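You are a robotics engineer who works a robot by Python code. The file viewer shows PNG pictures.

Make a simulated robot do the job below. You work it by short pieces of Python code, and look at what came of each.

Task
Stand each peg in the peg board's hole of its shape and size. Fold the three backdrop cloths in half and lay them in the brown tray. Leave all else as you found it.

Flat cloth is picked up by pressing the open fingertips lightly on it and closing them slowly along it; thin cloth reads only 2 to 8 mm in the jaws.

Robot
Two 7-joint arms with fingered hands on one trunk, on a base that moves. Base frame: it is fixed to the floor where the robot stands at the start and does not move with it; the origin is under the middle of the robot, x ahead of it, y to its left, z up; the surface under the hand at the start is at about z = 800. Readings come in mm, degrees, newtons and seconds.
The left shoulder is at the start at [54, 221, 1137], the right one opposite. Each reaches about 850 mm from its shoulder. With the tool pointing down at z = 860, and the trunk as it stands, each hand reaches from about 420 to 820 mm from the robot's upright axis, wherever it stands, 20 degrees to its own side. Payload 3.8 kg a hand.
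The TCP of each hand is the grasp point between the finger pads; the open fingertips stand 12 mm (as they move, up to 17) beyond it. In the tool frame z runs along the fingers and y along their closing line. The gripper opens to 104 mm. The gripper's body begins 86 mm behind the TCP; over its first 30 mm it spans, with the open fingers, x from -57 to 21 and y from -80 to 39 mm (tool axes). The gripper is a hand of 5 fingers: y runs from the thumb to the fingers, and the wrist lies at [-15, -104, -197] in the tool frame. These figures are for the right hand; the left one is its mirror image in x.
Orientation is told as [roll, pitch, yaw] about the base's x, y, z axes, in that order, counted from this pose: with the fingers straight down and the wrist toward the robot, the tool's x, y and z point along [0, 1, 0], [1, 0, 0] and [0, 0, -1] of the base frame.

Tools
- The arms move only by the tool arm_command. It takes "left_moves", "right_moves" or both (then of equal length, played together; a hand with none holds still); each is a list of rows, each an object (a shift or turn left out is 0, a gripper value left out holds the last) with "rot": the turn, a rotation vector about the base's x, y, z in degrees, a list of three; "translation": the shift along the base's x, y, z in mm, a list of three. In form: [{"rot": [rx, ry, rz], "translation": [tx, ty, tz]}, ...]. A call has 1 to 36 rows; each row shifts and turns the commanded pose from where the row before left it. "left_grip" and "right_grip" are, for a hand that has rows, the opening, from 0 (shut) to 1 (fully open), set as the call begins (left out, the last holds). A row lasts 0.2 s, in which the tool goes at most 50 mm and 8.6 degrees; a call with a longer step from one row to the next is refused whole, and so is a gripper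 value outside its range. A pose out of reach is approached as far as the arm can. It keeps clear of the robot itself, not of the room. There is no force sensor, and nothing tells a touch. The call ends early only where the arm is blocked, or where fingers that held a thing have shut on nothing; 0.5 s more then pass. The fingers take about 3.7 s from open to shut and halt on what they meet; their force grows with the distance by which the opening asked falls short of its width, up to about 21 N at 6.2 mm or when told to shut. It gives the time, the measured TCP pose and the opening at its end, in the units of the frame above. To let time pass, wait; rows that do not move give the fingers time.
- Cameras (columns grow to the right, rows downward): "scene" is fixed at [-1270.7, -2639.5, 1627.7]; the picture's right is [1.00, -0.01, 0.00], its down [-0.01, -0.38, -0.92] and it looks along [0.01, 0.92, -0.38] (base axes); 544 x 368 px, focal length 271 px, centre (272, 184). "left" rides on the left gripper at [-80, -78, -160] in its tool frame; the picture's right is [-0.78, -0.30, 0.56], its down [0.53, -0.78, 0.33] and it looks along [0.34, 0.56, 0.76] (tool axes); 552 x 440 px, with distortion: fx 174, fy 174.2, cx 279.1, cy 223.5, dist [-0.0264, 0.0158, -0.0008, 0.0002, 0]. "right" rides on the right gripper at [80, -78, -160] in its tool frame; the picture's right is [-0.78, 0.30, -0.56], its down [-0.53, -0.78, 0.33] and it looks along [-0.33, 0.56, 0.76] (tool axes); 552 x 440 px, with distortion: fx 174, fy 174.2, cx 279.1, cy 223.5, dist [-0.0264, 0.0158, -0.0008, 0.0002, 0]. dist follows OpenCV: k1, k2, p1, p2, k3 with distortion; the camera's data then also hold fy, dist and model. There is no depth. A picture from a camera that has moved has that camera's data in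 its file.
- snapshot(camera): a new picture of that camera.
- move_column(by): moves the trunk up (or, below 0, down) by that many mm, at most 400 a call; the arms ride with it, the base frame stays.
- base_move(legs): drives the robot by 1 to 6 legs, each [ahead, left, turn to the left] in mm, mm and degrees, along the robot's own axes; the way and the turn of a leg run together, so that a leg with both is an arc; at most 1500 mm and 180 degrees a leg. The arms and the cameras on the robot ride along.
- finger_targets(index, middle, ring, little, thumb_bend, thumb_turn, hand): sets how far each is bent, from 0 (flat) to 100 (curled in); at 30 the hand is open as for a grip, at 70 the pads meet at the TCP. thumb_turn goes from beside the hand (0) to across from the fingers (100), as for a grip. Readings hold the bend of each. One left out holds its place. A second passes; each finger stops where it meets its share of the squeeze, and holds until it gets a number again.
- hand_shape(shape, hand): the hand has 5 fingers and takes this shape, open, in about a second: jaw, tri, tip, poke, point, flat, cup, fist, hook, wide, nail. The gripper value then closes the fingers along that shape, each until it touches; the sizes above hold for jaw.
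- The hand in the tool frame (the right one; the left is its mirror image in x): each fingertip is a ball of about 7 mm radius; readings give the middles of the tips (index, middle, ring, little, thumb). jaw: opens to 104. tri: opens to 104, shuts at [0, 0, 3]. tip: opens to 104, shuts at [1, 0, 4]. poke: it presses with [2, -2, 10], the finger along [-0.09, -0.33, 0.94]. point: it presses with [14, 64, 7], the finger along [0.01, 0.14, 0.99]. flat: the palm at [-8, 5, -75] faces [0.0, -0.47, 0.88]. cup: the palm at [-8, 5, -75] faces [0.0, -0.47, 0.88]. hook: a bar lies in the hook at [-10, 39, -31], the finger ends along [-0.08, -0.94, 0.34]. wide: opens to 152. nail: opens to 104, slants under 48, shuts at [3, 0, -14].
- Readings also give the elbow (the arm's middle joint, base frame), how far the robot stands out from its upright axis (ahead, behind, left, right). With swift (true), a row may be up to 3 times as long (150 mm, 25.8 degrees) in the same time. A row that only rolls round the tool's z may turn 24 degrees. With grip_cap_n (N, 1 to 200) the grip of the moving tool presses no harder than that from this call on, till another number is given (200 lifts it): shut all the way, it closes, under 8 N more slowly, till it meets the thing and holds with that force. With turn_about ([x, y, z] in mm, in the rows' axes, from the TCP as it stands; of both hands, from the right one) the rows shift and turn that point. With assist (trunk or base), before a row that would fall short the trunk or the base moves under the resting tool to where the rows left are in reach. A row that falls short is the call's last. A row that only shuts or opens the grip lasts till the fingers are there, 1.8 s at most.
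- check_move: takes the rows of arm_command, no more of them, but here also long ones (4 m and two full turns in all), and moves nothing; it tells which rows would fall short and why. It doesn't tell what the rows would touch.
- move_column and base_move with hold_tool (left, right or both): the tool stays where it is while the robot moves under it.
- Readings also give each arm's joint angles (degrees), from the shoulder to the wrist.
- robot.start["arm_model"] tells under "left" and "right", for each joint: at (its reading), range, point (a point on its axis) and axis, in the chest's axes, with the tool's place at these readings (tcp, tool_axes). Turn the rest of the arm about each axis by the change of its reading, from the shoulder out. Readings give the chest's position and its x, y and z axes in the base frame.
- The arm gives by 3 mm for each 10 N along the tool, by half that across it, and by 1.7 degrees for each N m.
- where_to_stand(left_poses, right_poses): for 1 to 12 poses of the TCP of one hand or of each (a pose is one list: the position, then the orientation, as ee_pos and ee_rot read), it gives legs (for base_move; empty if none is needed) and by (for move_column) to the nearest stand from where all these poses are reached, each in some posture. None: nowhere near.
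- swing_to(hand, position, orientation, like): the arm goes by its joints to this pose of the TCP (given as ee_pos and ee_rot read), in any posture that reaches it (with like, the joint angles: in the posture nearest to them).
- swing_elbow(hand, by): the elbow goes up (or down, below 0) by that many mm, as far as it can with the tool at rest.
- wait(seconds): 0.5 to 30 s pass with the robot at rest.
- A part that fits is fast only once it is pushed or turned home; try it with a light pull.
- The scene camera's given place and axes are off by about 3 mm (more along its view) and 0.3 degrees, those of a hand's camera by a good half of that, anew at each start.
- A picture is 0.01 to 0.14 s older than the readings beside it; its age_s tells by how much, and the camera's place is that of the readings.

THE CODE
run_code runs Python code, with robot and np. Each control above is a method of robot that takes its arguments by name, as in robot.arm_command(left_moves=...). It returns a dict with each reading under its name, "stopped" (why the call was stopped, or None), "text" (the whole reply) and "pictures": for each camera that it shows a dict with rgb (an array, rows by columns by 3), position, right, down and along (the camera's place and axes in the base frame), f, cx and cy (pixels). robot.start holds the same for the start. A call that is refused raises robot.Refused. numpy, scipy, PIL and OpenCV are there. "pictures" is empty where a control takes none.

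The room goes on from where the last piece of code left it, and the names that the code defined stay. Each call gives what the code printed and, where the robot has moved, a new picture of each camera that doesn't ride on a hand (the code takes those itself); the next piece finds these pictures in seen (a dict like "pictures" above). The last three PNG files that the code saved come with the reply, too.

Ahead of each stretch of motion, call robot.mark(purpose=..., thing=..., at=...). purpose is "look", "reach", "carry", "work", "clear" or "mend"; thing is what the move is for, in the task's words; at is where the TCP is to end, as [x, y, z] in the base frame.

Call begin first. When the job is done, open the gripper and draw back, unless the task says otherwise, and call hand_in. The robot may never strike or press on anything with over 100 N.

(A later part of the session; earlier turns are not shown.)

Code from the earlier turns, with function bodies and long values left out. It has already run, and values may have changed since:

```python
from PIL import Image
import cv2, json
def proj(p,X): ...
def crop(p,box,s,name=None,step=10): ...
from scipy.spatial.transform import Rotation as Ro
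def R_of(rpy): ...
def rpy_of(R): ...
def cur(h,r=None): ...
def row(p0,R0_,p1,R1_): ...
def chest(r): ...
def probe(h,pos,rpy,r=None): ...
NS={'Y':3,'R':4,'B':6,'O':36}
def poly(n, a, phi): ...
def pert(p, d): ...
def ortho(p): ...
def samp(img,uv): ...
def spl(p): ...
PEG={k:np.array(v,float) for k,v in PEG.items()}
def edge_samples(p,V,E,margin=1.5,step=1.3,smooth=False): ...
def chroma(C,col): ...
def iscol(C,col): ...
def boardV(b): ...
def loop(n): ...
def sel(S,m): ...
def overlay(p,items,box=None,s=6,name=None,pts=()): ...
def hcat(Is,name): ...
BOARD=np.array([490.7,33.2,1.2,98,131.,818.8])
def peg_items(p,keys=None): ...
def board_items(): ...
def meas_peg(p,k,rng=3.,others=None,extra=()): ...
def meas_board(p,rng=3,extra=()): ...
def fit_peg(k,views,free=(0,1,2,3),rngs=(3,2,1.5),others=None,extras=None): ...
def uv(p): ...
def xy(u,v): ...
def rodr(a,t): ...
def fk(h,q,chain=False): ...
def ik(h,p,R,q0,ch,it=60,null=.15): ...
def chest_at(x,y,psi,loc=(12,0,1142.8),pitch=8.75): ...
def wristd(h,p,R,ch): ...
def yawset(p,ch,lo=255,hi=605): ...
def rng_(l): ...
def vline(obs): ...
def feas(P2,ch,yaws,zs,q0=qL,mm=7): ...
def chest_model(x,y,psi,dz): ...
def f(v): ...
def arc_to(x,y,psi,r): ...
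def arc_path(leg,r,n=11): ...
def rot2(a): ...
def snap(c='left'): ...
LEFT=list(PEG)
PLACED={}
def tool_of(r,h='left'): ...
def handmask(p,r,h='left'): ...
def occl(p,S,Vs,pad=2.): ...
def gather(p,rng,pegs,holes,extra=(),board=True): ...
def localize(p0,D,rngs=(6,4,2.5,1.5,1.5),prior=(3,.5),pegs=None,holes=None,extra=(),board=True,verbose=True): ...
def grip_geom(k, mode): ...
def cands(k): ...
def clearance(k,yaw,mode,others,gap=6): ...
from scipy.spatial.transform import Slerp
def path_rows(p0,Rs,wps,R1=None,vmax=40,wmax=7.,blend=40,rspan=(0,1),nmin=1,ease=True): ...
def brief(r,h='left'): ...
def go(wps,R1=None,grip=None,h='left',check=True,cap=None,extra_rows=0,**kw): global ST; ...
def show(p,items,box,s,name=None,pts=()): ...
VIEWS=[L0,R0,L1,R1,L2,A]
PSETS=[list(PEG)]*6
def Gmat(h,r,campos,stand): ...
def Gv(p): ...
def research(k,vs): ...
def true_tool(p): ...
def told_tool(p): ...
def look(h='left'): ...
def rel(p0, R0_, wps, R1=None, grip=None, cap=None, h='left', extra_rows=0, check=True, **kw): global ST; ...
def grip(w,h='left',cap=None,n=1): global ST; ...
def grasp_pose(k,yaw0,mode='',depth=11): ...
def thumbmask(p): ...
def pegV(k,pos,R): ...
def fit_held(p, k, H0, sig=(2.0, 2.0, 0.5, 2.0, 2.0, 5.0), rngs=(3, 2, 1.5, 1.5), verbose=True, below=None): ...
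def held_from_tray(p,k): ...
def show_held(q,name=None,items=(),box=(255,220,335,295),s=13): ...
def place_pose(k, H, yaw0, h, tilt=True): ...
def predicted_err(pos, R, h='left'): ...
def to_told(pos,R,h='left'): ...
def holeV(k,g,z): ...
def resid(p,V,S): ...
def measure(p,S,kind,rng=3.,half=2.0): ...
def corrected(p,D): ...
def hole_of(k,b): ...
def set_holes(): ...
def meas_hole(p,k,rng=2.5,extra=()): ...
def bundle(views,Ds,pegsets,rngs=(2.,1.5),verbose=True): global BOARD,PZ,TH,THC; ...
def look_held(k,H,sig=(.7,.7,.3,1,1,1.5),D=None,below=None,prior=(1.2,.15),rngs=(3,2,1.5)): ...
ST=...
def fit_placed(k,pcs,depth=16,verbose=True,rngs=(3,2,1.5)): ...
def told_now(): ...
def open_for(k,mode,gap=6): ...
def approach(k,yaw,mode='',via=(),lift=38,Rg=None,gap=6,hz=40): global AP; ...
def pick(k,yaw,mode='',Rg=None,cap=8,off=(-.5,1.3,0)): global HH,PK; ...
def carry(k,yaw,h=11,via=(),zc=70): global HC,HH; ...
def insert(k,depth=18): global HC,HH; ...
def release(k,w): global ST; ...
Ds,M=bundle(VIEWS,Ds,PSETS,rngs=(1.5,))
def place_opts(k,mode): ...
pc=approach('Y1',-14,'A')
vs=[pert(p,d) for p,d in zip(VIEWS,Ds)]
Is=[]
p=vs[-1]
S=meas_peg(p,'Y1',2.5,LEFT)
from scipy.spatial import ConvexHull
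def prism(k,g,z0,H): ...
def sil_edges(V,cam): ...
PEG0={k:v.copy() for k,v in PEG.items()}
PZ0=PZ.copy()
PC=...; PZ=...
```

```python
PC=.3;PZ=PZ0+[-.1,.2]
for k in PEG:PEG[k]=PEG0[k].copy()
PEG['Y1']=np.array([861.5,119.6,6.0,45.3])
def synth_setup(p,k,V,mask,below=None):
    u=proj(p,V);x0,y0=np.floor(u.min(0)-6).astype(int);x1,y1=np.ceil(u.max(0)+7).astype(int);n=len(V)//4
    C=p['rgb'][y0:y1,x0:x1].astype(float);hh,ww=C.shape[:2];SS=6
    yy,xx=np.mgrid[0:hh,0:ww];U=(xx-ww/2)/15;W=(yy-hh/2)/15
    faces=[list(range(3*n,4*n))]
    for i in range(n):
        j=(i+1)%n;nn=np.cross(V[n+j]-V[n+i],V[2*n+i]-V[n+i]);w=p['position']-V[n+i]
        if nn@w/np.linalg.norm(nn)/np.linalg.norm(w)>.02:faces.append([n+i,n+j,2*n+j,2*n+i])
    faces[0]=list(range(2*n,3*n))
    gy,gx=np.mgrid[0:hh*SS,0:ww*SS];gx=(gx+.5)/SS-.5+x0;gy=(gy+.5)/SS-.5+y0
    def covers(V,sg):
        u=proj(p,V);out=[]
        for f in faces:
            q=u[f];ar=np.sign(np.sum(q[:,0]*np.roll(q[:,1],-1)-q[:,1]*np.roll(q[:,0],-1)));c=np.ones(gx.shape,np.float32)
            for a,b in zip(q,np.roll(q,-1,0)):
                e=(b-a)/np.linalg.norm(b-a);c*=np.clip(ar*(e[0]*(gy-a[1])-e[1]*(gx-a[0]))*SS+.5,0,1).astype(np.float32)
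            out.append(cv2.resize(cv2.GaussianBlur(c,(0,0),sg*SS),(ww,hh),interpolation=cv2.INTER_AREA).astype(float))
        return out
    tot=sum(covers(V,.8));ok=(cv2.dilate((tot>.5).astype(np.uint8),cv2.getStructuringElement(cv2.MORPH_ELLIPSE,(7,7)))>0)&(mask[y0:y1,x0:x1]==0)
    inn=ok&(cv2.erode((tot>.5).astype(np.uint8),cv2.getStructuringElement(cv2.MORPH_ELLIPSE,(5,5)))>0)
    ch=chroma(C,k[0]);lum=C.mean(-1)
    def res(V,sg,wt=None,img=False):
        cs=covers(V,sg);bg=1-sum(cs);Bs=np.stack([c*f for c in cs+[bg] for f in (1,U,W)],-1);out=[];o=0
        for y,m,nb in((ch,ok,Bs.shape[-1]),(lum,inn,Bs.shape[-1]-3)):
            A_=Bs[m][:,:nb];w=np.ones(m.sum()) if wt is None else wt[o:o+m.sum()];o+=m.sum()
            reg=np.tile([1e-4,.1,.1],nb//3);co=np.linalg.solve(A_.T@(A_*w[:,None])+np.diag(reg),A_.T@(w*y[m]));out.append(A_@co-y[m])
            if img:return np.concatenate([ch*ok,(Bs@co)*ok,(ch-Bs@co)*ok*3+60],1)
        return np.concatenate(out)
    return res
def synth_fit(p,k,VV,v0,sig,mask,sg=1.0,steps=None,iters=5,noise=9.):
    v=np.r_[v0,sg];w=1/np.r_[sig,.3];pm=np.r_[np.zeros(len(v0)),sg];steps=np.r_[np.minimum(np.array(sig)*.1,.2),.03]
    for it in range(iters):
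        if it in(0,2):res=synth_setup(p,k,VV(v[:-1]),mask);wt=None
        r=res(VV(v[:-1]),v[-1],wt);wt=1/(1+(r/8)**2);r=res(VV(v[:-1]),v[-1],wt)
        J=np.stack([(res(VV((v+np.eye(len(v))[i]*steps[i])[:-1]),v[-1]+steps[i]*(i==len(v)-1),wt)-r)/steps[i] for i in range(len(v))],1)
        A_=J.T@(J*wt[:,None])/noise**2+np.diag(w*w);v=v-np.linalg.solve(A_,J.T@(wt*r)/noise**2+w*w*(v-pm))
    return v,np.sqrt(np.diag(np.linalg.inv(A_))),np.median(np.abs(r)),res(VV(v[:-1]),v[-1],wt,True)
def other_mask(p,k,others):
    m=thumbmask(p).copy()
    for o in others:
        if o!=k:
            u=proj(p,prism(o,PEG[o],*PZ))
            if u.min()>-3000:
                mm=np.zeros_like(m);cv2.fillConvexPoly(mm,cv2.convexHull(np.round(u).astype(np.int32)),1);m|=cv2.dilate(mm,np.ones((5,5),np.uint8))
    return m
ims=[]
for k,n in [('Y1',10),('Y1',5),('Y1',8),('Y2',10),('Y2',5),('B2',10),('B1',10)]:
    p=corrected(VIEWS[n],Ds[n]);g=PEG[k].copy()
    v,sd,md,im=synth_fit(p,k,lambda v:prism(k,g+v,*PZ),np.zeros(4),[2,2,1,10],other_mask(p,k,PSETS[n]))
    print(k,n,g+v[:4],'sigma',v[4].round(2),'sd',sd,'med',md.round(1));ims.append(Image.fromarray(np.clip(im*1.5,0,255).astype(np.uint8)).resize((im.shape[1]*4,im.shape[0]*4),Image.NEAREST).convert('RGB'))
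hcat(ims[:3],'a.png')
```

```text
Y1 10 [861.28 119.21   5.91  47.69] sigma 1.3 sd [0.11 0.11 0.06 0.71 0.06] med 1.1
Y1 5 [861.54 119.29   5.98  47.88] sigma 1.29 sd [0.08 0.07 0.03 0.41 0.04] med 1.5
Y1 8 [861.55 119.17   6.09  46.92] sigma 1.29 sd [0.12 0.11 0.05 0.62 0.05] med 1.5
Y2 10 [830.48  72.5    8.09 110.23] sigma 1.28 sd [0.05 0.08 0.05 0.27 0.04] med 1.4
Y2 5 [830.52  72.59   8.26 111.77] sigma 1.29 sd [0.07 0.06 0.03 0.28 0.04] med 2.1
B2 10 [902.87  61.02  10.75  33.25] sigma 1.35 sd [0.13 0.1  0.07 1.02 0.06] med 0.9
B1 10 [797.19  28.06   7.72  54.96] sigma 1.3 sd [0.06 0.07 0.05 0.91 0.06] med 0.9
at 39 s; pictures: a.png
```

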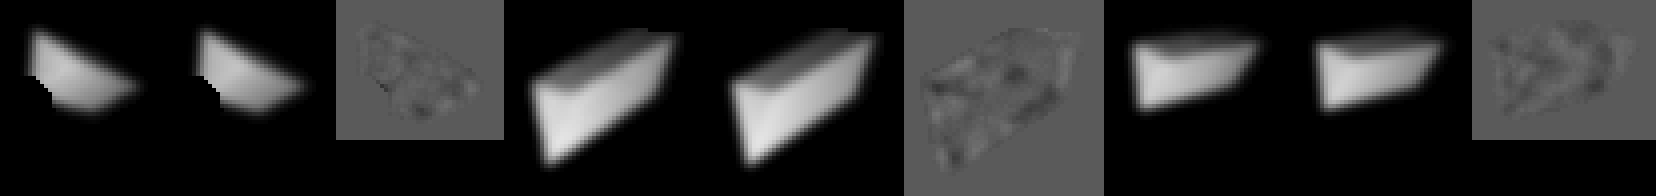

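```python
PEG['Y1']=np.array([861.35,119.2,5.98,47.6])
_fit_held_e=fit_held
def fit_held(p,k,H0,sig=(2.,2.,.5,2.,2.,5.),rngs=(3,2,1.5,1.5),verbose=True,below=None):
    H,q=_fit_held_e(p,k,H0,sig,rngs,verbose and (k[0]=='O' or below is not None),below)
    if k[0]=='O' or below is not None:return H,q
    t,R=true_tool(p);c=H0[0]+H0[1][:,2]*PZ[1]*.6
    def pose(v):
        Rr=Ro.from_rotvec(v[3:],degrees=True).as_matrix();return c+Rr@(H0[0]-c)+v[:3],Rr@H0[1]
    def VV(v):a,b=pose(v);return pegV(k,t+R@a,R@b)
    v0=np.r_[H[0]+H[1][:,2]*PZ[1]*.6-c,Ro.from_matrix(H[1]@H0[1].T).as_rotvec(degrees=True)]
    m=other_mask(p,k,[o for o in LEFT if o[0]==k[0] or {o[0],k[0]}<=set('ROY')])
    for o,W in PLACED.items():
        u=proj(p,W)
        if u.min()>-3000 and o!=k:
            mm=np.zeros_like(m);cv2.fillConvexPoly(mm,cv2.convexHull(np.round(u).astype(np.int32)),1);m|=cv2.dilate(mm,np.ones((3,3),np.uint8))
    v,sd,md,im=synth_fit(p,k,VV,v0,np.array(sig),m,sg=1.3);H=pose(v[:6]);q['V']=VV(v[:6])
    if verbose:print('held: edges',v0,'synth',v[:6],'sd',sd[:6],'med',md.round(1),'bottom',H[0],'axis',H[1][:,2])
    return H,q
q=pick('Y1',-12,'A');show_held(q,'a.png',box=(262,232,322,282),s=16)
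```

```text
t 40.2 left [861.0, 117.4, 843.9] [-0.1, -0.3, -12.1] w 26.1 q [-14.1, 24.9, 40.9, 100.1, 0.2, -79.0, 54.1] elb [615.9, 447.9, 1001.0] chest z 1255.1  
t 42.1 left [861.2, 117.4, 844.0] [-0.1, -0.3, -12.2] w 6.6 q [-14.1, 24.9, 41.0, 100.1, 0.2, -79.0, 54.1] elb [615.9, 447.9, 1001.0] chest z 1255.1  
  tips [[-9.2, 7.4, 4.0], [9.1, 5.6, 4.0], [0.1, -11.7, 1.7]] [69.0, 70.0, 98.0, 99.0, 66.0, 100.0]
loc D [-0.1   4.88 -6.9   0.34  0.18 -0.23] n 734 med 0.256 sd [0.16 0.13 0.15 0.04 0.05 0.02]
held: edges [ 1.87 -0.65  0.01 -0.69  1.92 -2.39] synth [ 1.8   0.39  0.17  0.76  3.47 -2.52] sd [0.18 0.19 0.29 0.39 0.5  0.81] med 1.9 bottom [ 3.05 -0.35 37.84] axis [-0.06  0.02 -1.  ]
at 42 s; pictures: scene, a.png
```

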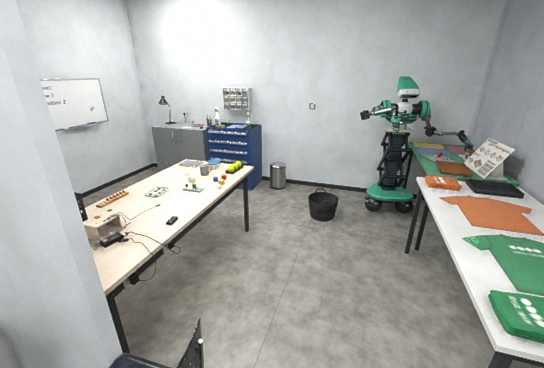

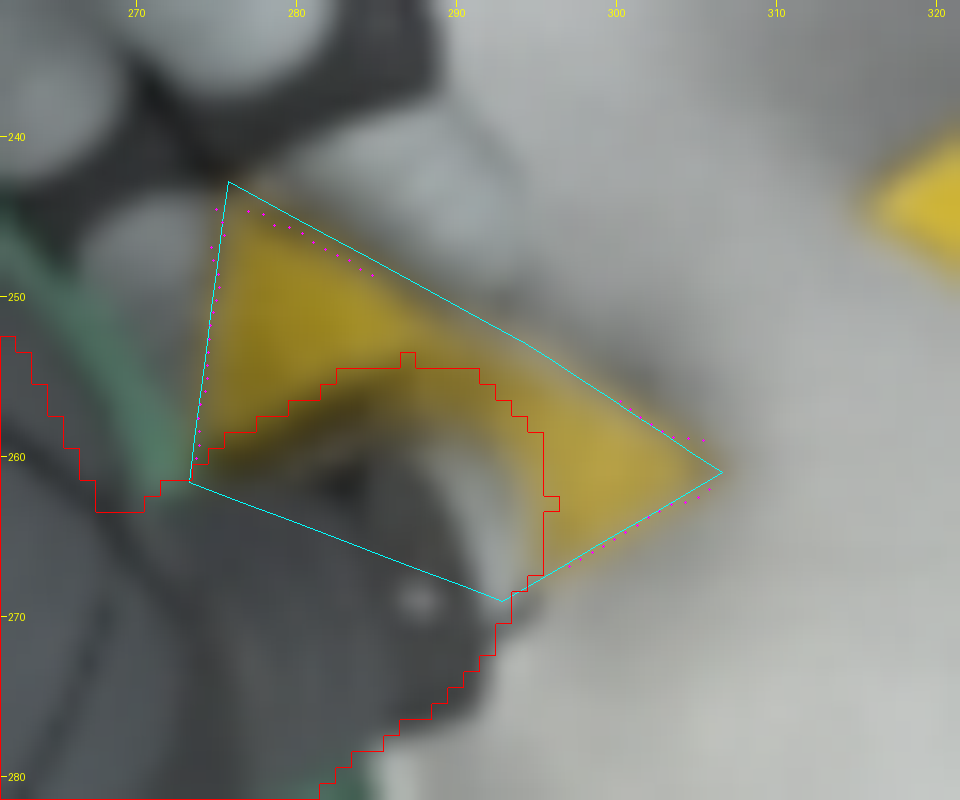

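```python
q=carry('Y1',-79,h=13)
hcat([show_held(q,box=(262,232,322,282),s=16,items=board_items()),crop(q,(262,232,322,282),16)],'a.png');print(ST['left_fingertips'])
```

```text
to [422.81 -68.39 873.77] [ -3.31  -0.9  -81.11] elbow [ 589.37  323.43 1001.28] margin 37.230800025932666
t 46.0 left [422.6, -71.7, 879.2] [-3.3, -1.5, -81.2] w 3.1 q [11.4, 21.8, -12.5, 107.1, 5.2, -76.1, 35.3] elb [562.0, 331.0, 987.9] chest z 1254.9  
loc D [ 1.63  2.81 -5.84  0.62  0.17 -0.12] n 200 med 0.142 sd [0.28 0.49 0.31 0.11 0.07 0.07]
held: edges [-0.47 -0.73  0.05  1.06 -3.04  1.17] synth [-0.29 -0.44  0.13  2.08 -1.29  2.76] sd [0.2  0.21 0.37 0.37 0.48 0.61] med 2.3 bottom [ 2.18 -1.73 37.97] axis [-0.04  0.05 -1.  ]
foot - hole [-2.23  0.47 13.75] lean [ 1.51 -1.77] turn -3.1
[[-9.2, 7.4, 4.0], [9.2, 7.9, 4.4], [24.8, -5.2, -64.9], [37.4, -5.1, -70.3], [1.0, -12.1, 3.1]]
at 46 s; pictures: scene, a.png
```

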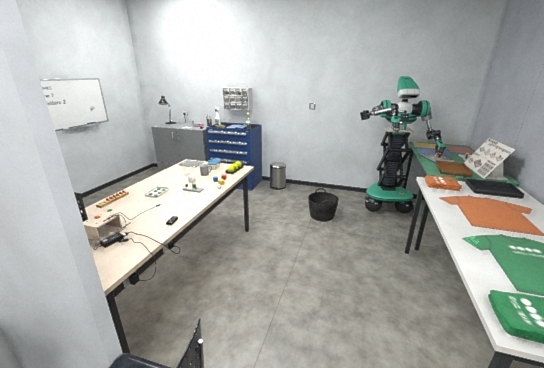

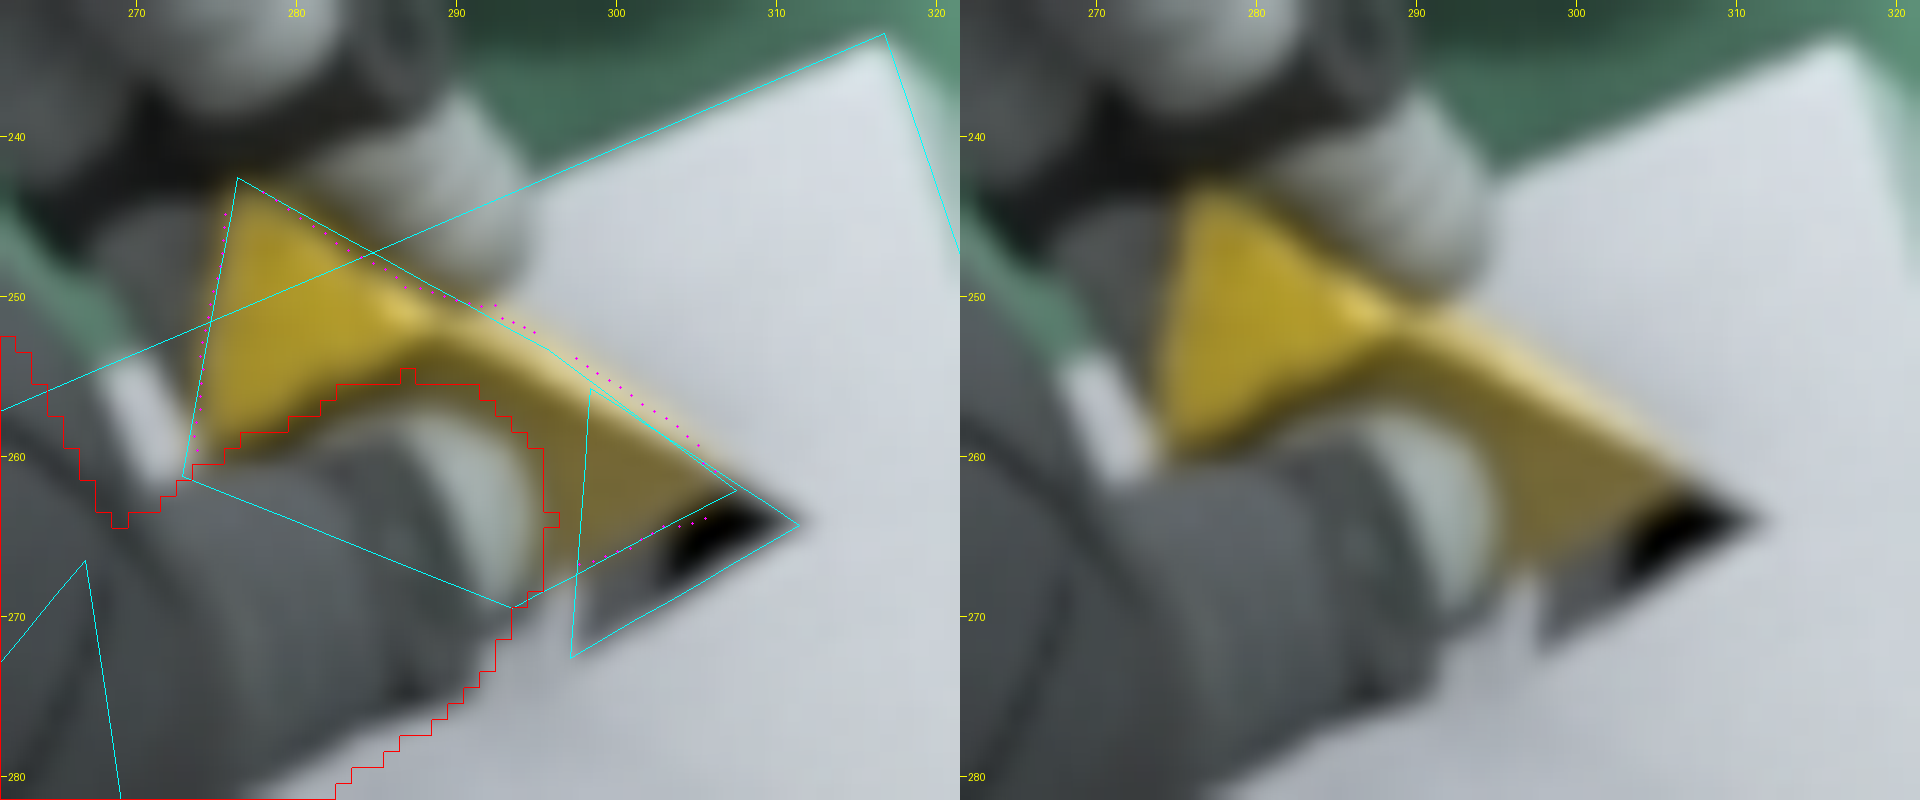

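```python
def inner_edges(V,cam):
    n=len(V)//4;fs=[]
    for i in range(n):
        j=(i+1)%n;nn=np.cross(V[n+j]-V[n+i],V[2*n+i]-V[n+i]);w=cam-V[n+i];fs.append(nn@w/np.linalg.norm(nn)/np.linalg.norm(w))
    return [(2*n+i,2*n+(i+1)%n) for i in range(n) if fs[i]>.3]+[(n+i,2*n+i) for i in range(n) if fs[i]>.1 and fs[i-1]>.1]
def meas_inner(p,S,rng=1.5):
    img=spl(p);ds=np.arange(-3,3.01,.25);tn=np.c_[-S['n'][:,1],S['n'][:,0]][:,None,:]*.6
    pts=S['u'][:,None,:]+S['n'][:,None,:]*ds[None,:,None];C=(samp(img,pts)+samp(img,pts+tn)+samp(img,pts-tn))/3
    L=C.mean(-1);sg=np.sign(np.median(L[:,17]-L[:,7]));g=np.gradient(L,axis=1)*4*sg;ok=np.zeros(len(g),bool);off=np.zeros(len(g))
    for m in range(len(g)):
        gg=g[m].copy();gg[np.abs(ds)>rng]=-1e9;a=int(np.argmax(gg))
        if gg[a]>9 and abs(ds[a])<rng:
            ww=np.maximum(g[m,a-4:a+5]-.5*g[m,a],0);off[m]=(ww*ds[a-4:a+5]).sum()/ww.sum();ok[m]=True
    S=dict(S);S['m']=S['u']+S['n']*off[:,None];S['off']=off;return sel(S,ok)
def refine_inner(p,k,H0,Hs,sig):
    t,R=true_tool(p);q=dict(p);q['mask']=thumbmask(p);c=H0[0]+H0[1][:,2]*PZ[1]*.6;w=1/np.array(sig)
    def pose(v):
        Rr=Ro.from_rotvec(v[3:],degrees=True).as_matrix();return c+Rr@(H0[0]-c)+v[:3],Rr@H0[1]
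    def VV(v):a,b=pose(v);return pegV(k,t+R@a,R@b)
    v=np.r_[Hs[0]+Hs[1][:,2]*PZ[1]*.6-c,Ro.from_matrix(Hs[1]@H0[1].T).as_rotvec(degrees=True)]
    for rng in (2,1.5,1.5):
        V=VV(v);Ss=[measure(q,occl(q,edge_samples(q,V,sil_edges(V,q['position']),margin=1.7,step=.8),[]),k[0],rng)]
        for e in inner_edges(V,q['position']):
            S=edge_samples(q,V,[e],margin=2.5,step=.8)
            if S is not None:S=occl(q,S,[])
            if S is not None and len(S['u'])>3:Ss.append(meas_inner(q,S))
        rs=lambda v:np.concatenate([resid(q,VV(v),S) for S in Ss if len(S['u'])])/.45
        for it in range(4):
            r=rs(v);J=np.stack([(rs(v+np.eye(6)[i]*1e-3)-r)/1e-3 for i in range(6)],1)
            wt=1/(1+(r/1.2)**2);A_=J.T@(J*wt[:,None])+np.diag(w*w);v=v-np.linalg.solve(A_,J.T@(wt*r)+w*w*v)
    H=pose(v);print('inner fit',v,'sd',np.sqrt(np.diag(np.linalg.inv(A_))),'med',np.median(np.abs(r)).round(2),'bottom',H[0],'axis',H[1][:,2])
    q['V']=VV(v);q['Ss']=Ss;return H,q
def show_all(q,box=(262,232,322,282),s=16,name=None):
    V=q['V'];return overlay(q,[(V,sil_edges(V,q['position'])+inner_edges(V,q['position']))],box,s,name,pts=q.get('Ss',[]))
Hn,qn=refine_inner(HC,'Y1',HH,HH,(1,1,.3,3,3,4))
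hcat([show_all(q),show_all(qn)],'a.png');overlay(HC,board_items(),(150,150,552,440),3,'b.png')
```

```text
inner fit [-0.13 -0.    0.06  0.12 -1.64 -1.  ] sd [0.19 0.17 0.29 0.32 0.4  0.78] med 0.55 bottom [ 1.23 -1.8  38.04] axis [-0.01  0.05 -1.  ]
at 46 s; pictures: a.png, b.png
```

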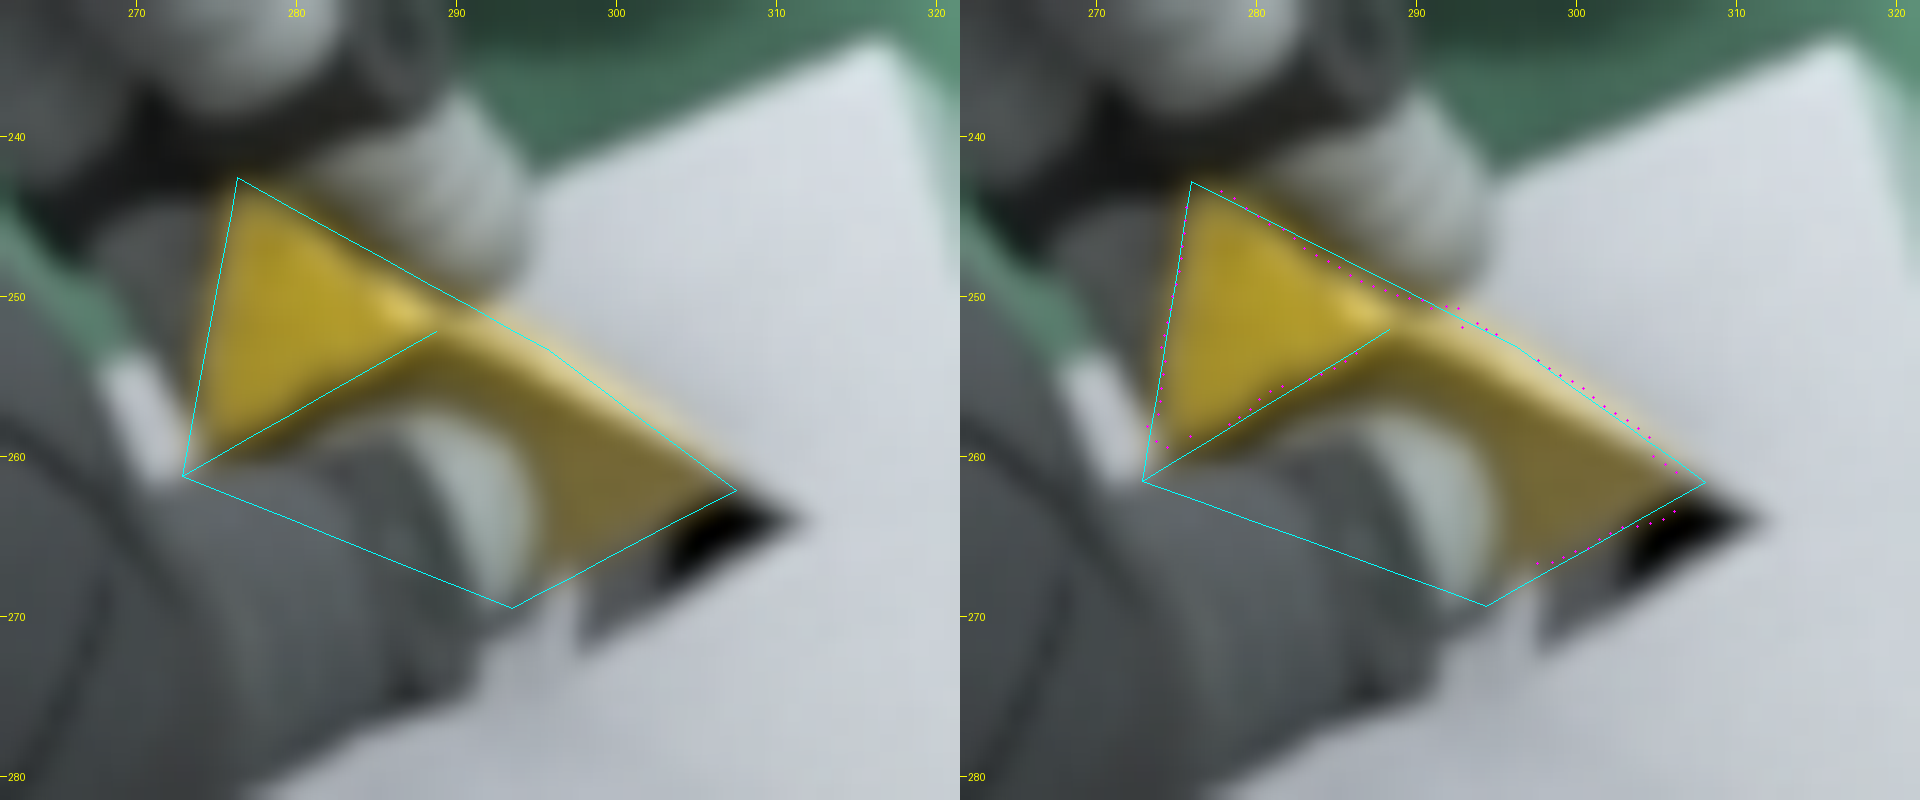

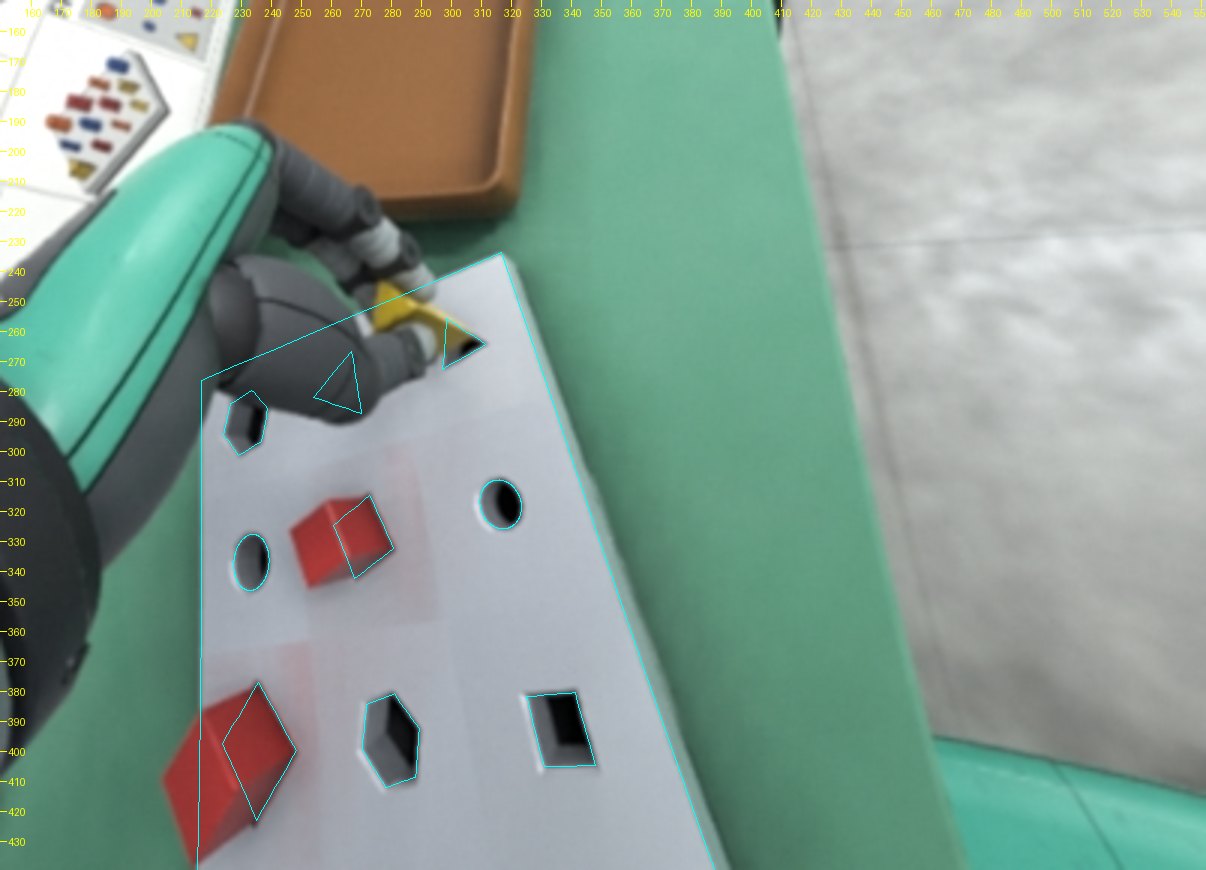

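```python
def meanH(a,b,f=.5):return a[0]*(1-f)+b[0]*f,Slerp([0,1],Ro.from_matrix([a[1],b[1]]))(f).as_matrix()
def insert(k,depth=18):
    global HH,HC
    t,R=true_tool(HC);g,Rg=place_pose(k,HH,rpy_of(R)[2],0);h=t[2]-g[2]
    rv=Ro.from_matrix(Rg@R.T).as_rotvec(degrees=True);d=g-t;a=max(h-4,0)
    rows=[{'translation':[d[0]*.7,d[1]*.7,-a*.5],'rot':list(rv*.7)},{'translation':[d[0]*.3,d[1]*.3,-a*.5],'rot':list(rv*.3)}]
    rest=h-a+depth
    rows+=[{'translation':[0,0,-rest*f]} for f in ((.12,.16,.22,.25,.17,.08) if depth>10 else (.25,.3,.3,.15))]
    rows=json.loads(json.dumps(rows,default=float))
    tx=robot.check_move(left_moves=rows)['text']
    if 'every row' not in tx:print(tx);return
    globals()['ST']=robot.arm_command(left_moves=rows);brief(ST)
    return check_in(k)
def check_in(k):
    global HH,HC
    HC,HH,q=look_held(k,HH,sig=(.7,.7,2.5,1.5,1.5,1.5 if k[0]!='O' else .01),below=BOARD[5]+3,D=HC['D'])
    t,R=true_tool(HC);q['depth']=BOARD[5]-(t+R@HH[0])[2];return q
def push(k,dz):
    t,R=true_tool(HC);rel(t,R,[t+[0,0,-dz]],None,nmin=3,vmax=5,check=False);return check_in(k)
HH=meanH(HH,Hn,.55);Hb=HH
q=insert('Y1',6);I1=show_held(q,box=(262,232,322,282),s=14,items=board_items());I1.save('a.png');print(ST['left_fingertips'])
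```

```text
t 47.6 left [423.8, -71.2, 859.3] [-0.9, -3.5, -78.5] w 2.7 q [10.1, 20.6, -14.6, 105.4, -1.6, -73.8, 39.0] elb [555.8, 338.0, 983.0] chest z 1254.9  
loc D [ 1.05  2.85 -5.56  0.61  0.15 -0.07] n 198 med 0.126 sd [0.24 0.45 0.28 0.11 0.07 0.07]
held: change [ 0.19 -0.22  0.44  0.28  0.3   0.13] sd [0.46 0.52 0.93 1.23 1.09 1.14] n 37 med 0.071 bottom [ 2.   -2.13 38.44] axis [-0.03  0.06 -1.  ]
foot - hole [ 0.38  0.28 -6.51] lean [-0.44 -0.49] turn 0.0
[[-9.2, 7.4, 4.0], [8.3, 6.7, 4.3], [24.8, -5.2, -64.9], [37.4, -5.1, -70.3], [-0.2, -11.4, 2.6]]
at 48 s; pictures: scene, a.png
```

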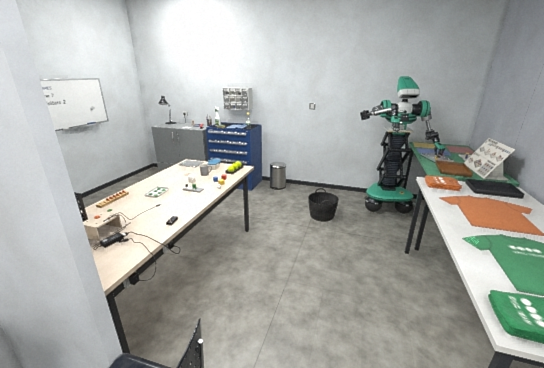

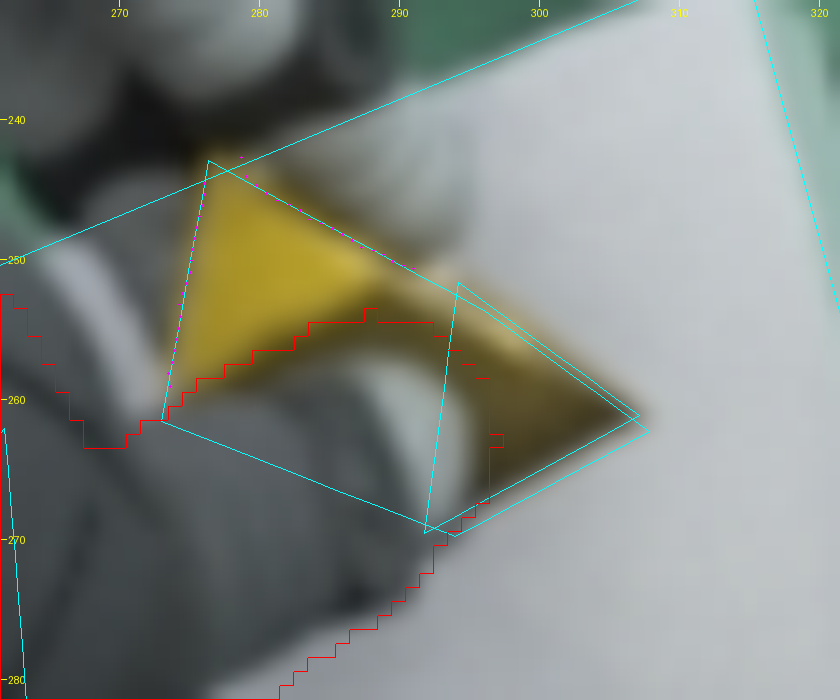

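```python
q=push('Y1',11.5)
if q['depth']>14:
    I1=release('Y1',28)
    pc=approach('Y2',-9,'B',lift=40)
    hcat([I1,show(pc,peg_items(pc,LEFT),(250,210,350,300),8)],'a.png')
```

```text
t 48.8 left [424.1, -71.2, 848.9] [-1.0, -3.5, -78.5] w 2.3 q [9.6, 20.4, -14.8, 104.0, -2.2, -72.0, 39.4] elb [555.9, 340.9, 982.9] chest z 1254.9  
loc D [ 1.07  3.03 -5.82  0.59  0.11 -0.09] n 203 med 0.128 sd [0.22 0.43 0.27 0.1  0.06 0.07]
held: change [ 0.18 -0.08 -0.63  0.99  1.23  0.09] sd [0.47 0.53 0.94 1.29 1.21 1.18] n 34 med 0.157 bottom [ 2.78 -2.68 37.75] axis [-0.05  0.07 -1.  ]
foot - hole [  1.07   0.99 -16.2 ] lean [-1.47 -1.61] turn -0.0
t 49.9 left [424.0, -71.2, 848.4] [-1.0, -3.5, -78.5] w 25.4 q [9.6, 20.4, -14.8, 104.1, -2.2, -72.0, 39.4] elb [555.9, 340.9, 982.9] chest z 1254.9  
loc D [ 1.11  3.12 -5.91  0.57  0.1  -0.1 ] n 203 med 0.127 sd [0.21 0.42 0.26 0.1  0.06 0.07]
Y1 depth 16.1 +- 1.1 off [0.15 0.09] rot [ 0.91 -0.53  2.41] n 41 med 0.08
t 53.3 left [827.3, 71.4, 884.2] [-0.9, 0.1, -8.3] w 35.9 q [-6.0, 28.3, 34.1, 101.8, -2.9, -90.2, 60.3] elb [624.0, 407.1, 1003.8] chest z 1255.2  
loc D [-0.74  3.96 -6.88  0.41  0.14 -0.09] n 512 med 0.156 sd [0.33 0.34 0.26 0.07 0.09 0.04]
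peg change [-0.03 -0.2   0.   -1.09] (np.float64(0.13362157351584053), 62, np.float64(0.008119229093240513))
at 53 s; pictures: scene, a.png
```

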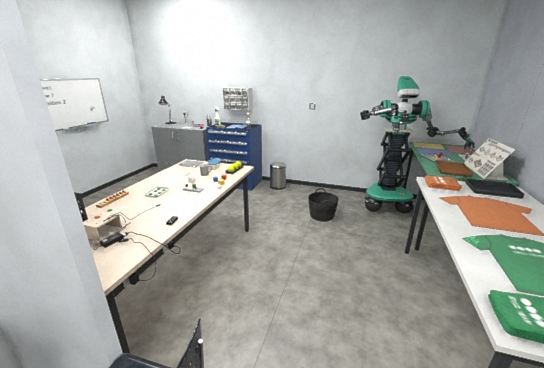

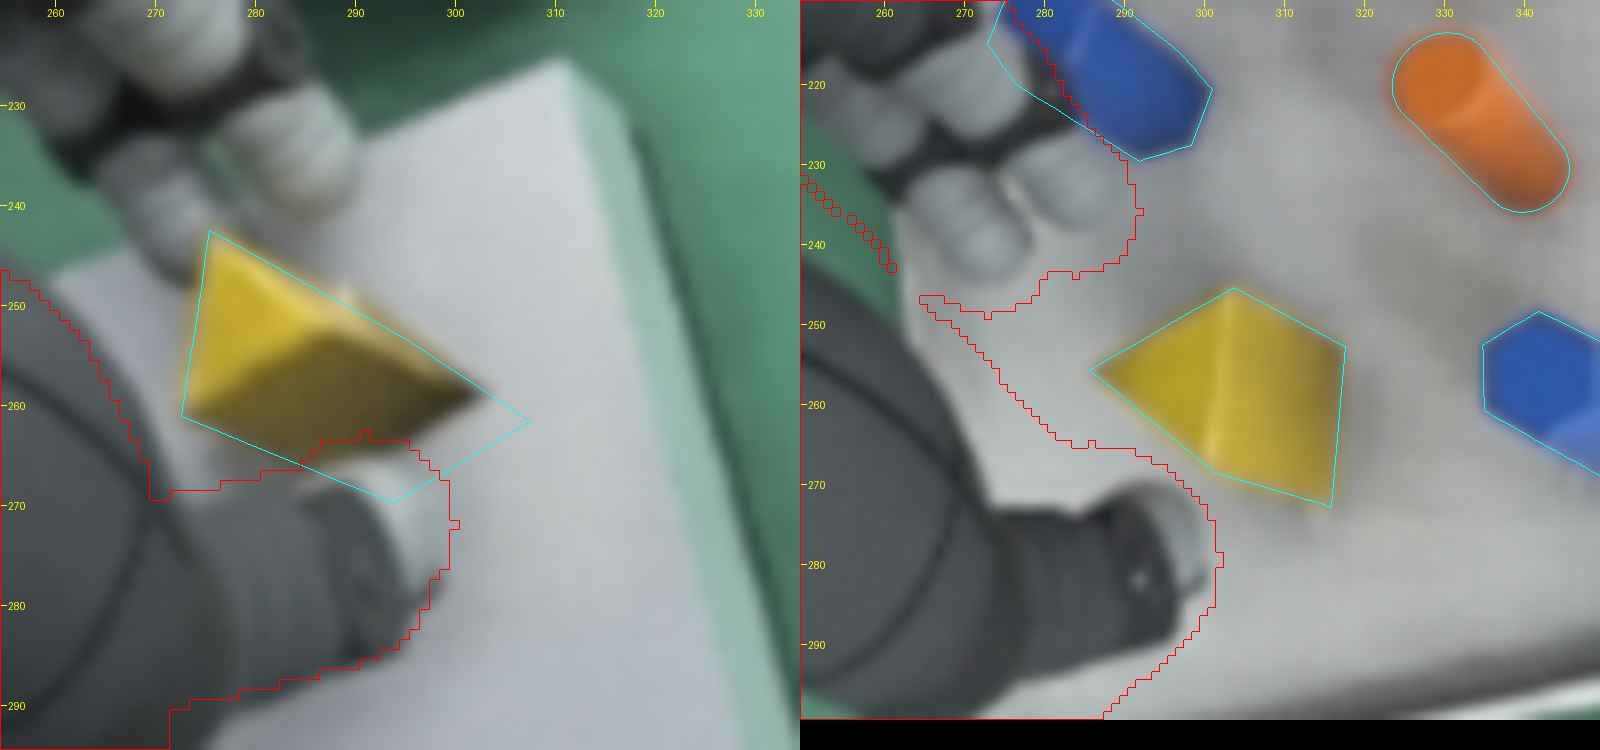

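```python
q=pick('Y2',-9,'B',off=(-.8,1.0,0));Hn,qn=refine_inner(PK,'Y2',HH,HH,(1,1,.3,3,3,4))
hcat([show_all(q,s=14),show_all(qn,s=14)],'a.png')
```

```text
t 54.5 left [827.4, 70.6, 844.0] [-0.2, -0.3, -9.4] w 35.9 q [-6.6, 26.6, 32.0, 97.1, -4.9, -84.0, 61.6] elb [616.0, 411.0, 999.1] chest z 1255.1  
t 56.0 left [827.6, 70.7, 844.3] [-0.2, -0.4, -9.4] w 19.1 q [-6.6, 26.6, 32.0, 97.2, -4.9, -84.0, 61.6] elb [616.0, 411.0, 999.1] chest z 1255.1  
  tips [[-8.3, 16.1, 4.5], [9.1, 16.1, 3.0], [-0.7, -18.4, 2.7]] [62.0, 62.0, 99.0, 100.0, 62.0, 100.0]
loc D [-0.6   4.32 -7.18  0.38  0.09 -0.12] n 536 med 0.199 sd [0.18 0.2  0.18 0.05 0.06 0.03]
held: edges [-0.06  0.97  0.01  0.33  0.26  2.88] synth [-0.19  1.02  0.33  0.46  0.93  0.87] sd [0.14 0.16 0.27 0.23 0.2  0.3 ] med 2.2 bottom [ 0.58  3.22 38.32] axis [-0.02  0.01 -1.  ]
inner fit [ 0.13 -0.02 -0.12 -0.27 -0.43  1.95] sd [0.14 0.17 0.28 0.32 0.24 0.51] med 0.17 bottom [ 0.51  3.35 38.2 ] axis [-0.01  0.01 -1.  ]
at 56 s; pictures: scene, a.png
```

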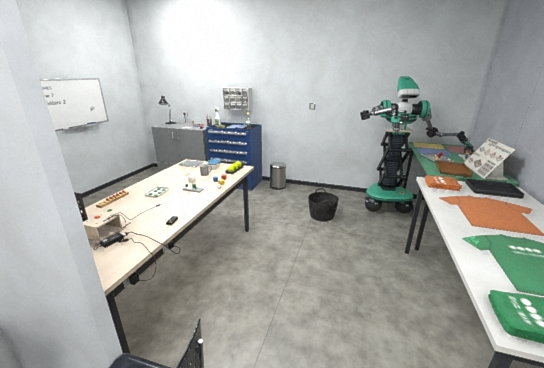

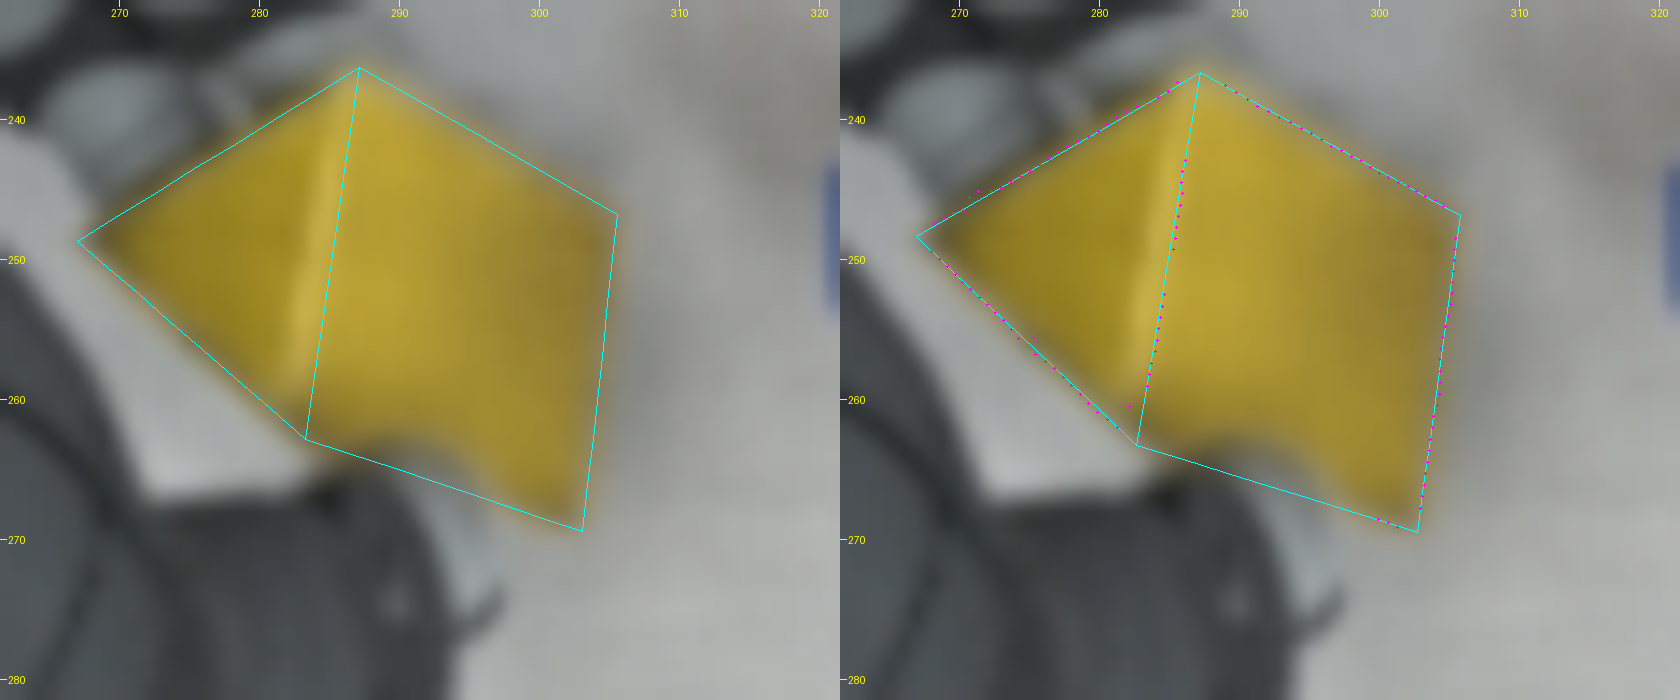

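```python
_fit_held_s=fit_held
def fit_held(p,k,H0,sig=(2.,2.,.5,2.,2.,5.),rngs=(3,2,1.5,1.5),verbose=True,below=None):
    H,q=_fit_held_s(p,k,H0,sig,rngs,verbose,below)
    if k[0]=='O' or below is not None:return H,q
    He,_=_fit_held_e(p,k,H0,sig,rngs,False,below);q['dis']=np.linalg.norm(He[0]-H[0]);H=meanH(H,He,.55)
    t,R=true_tool(p);q['V']=pegV(k,t+R@H[0],R@H[1]);print('  fits differ at the foot by',q['dis'].round(2));return H,q
HH=meanH(HH,Hn,.7)
q=carry('Y2',-59,h=12);show_held(q,'a.png',box=(262,228,322,282),s=14,items=board_items())
```

```text
to [485.91 -63.99 873.02] [ -0.58  -0.49 -56.45] elbow [547.45 333.23 982.32] margin 28.528317381004143
t 59.4 left [485.1, -66.7, 878.3] [-0.6, -1.0, -56.2] w 19.1 q [12.3, 20.6, -10.6, 105.5, -7.7, -87.4, 52.9] elb [556.9, 327.0, 987.0] chest z 1254.9  
loc D [ 1.05  2.86 -6.07  0.61  0.24 -0.14] n 243 med 0.131 sd [0.31 0.38 0.2  0.09 0.08 0.05]
held: edges [ 0.27 -0.22 -0.06  1.73 -0.29 -2.45] synth [ 0.17 -0.24  0.05  1.42  0.44 -3.55] sd [0.14 0.16 0.3  0.18 0.15 0.23] med 2.8 bottom [ 0.88  2.35 38.27] axis [-0.02  0.03 -1.  ]
  fits differ at the foot by 0.29
foot - hole [-2.03 -0.13 12.71] lean [ 0.93 -1.54] turn 3.0
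at 59 s; pictures: scene, a.png
```

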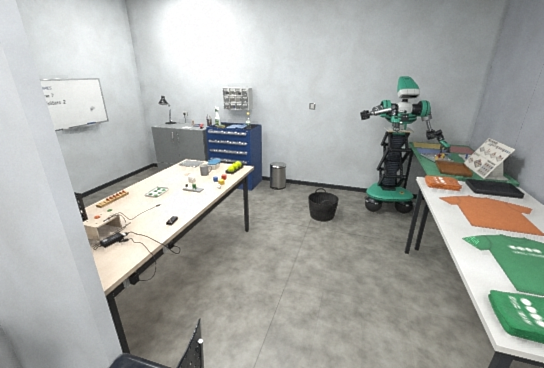

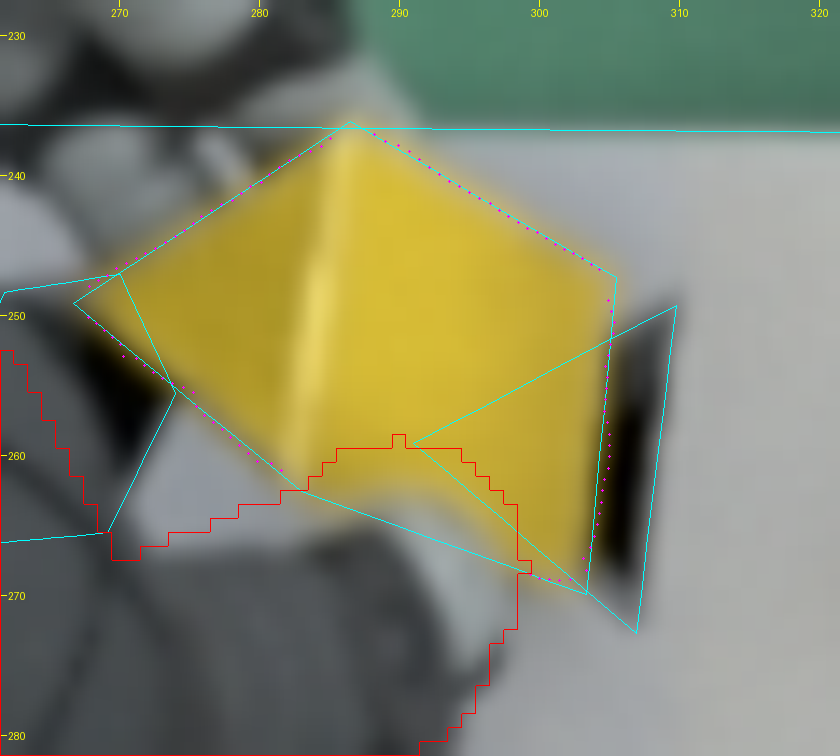

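```python
q=insert('Y2');I0=show_held(q,s=8,items=board_items())
if q['depth']>14:
    I1=release('Y2',37)
    print([(y,*clearance('O1',y,'',LEFT)) for y in range(-110,-40,10)])
    hcat([I0,I1],'a.png')
else:I0.save('a.png')
```

```text
t 61.3 left [486.5, -65.5, 848.8] [-0.7, -3.0, -59.2] w 18.7 q [8.7, 21.4, -11.4, 103.8, -8.8, -79.8, 53.4] elb [562.0, 344.1, 984.0] chest z 1254.9  
loc D [ 1.12  3.19 -5.48  0.6   0.3  -0.08] n 208 med 0.142 sd [0.24 0.34 0.17 0.09 0.07 0.06]
held: change [ 0.24  0.16 -0.01  0.04  1.26 -0.66] sd [0.38 0.5  0.78 1.14 0.89 0.62] n 62 med 0.113 bottom [ 1.57  2.43 38.18] axis [-0.03  0.04 -1.  ]
foot - hole [  0.42   0.68 -16.44] lean [-1.1  -0.43] turn 0.8
t 62.4 left [487.3, -65.3, 848.0] [-0.6, -3.0, -59.3] w 33.5 q [8.7, 21.5, -11.3, 103.7, -8.7, -79.8, 53.3] elb [562.9, 344.0, 984.3] chest z 1254.9  
loc D [ 0.96  3.03 -5.74  0.61  0.28 -0.04] n 204 med 0.135 sd [0.22 0.33 0.17 0.08 0.07 0.05]
Y2 depth 15.6 +- 0.8 off [0.19 0.53] rot [ 0.18 -0.68  0.03] n 66 med 0.15
[(-110, 24.5, 'O3'), (-100, 21.1, 'O3'), (-90, 17.9, 'O3'), (-80, 13.8, 'O3'), (-70, 10.1, 'O3'), (-60, 7.3, 'O3'), (-50, 5.6, 'O3')]
at 62 s; pictures: scene, a.png
```

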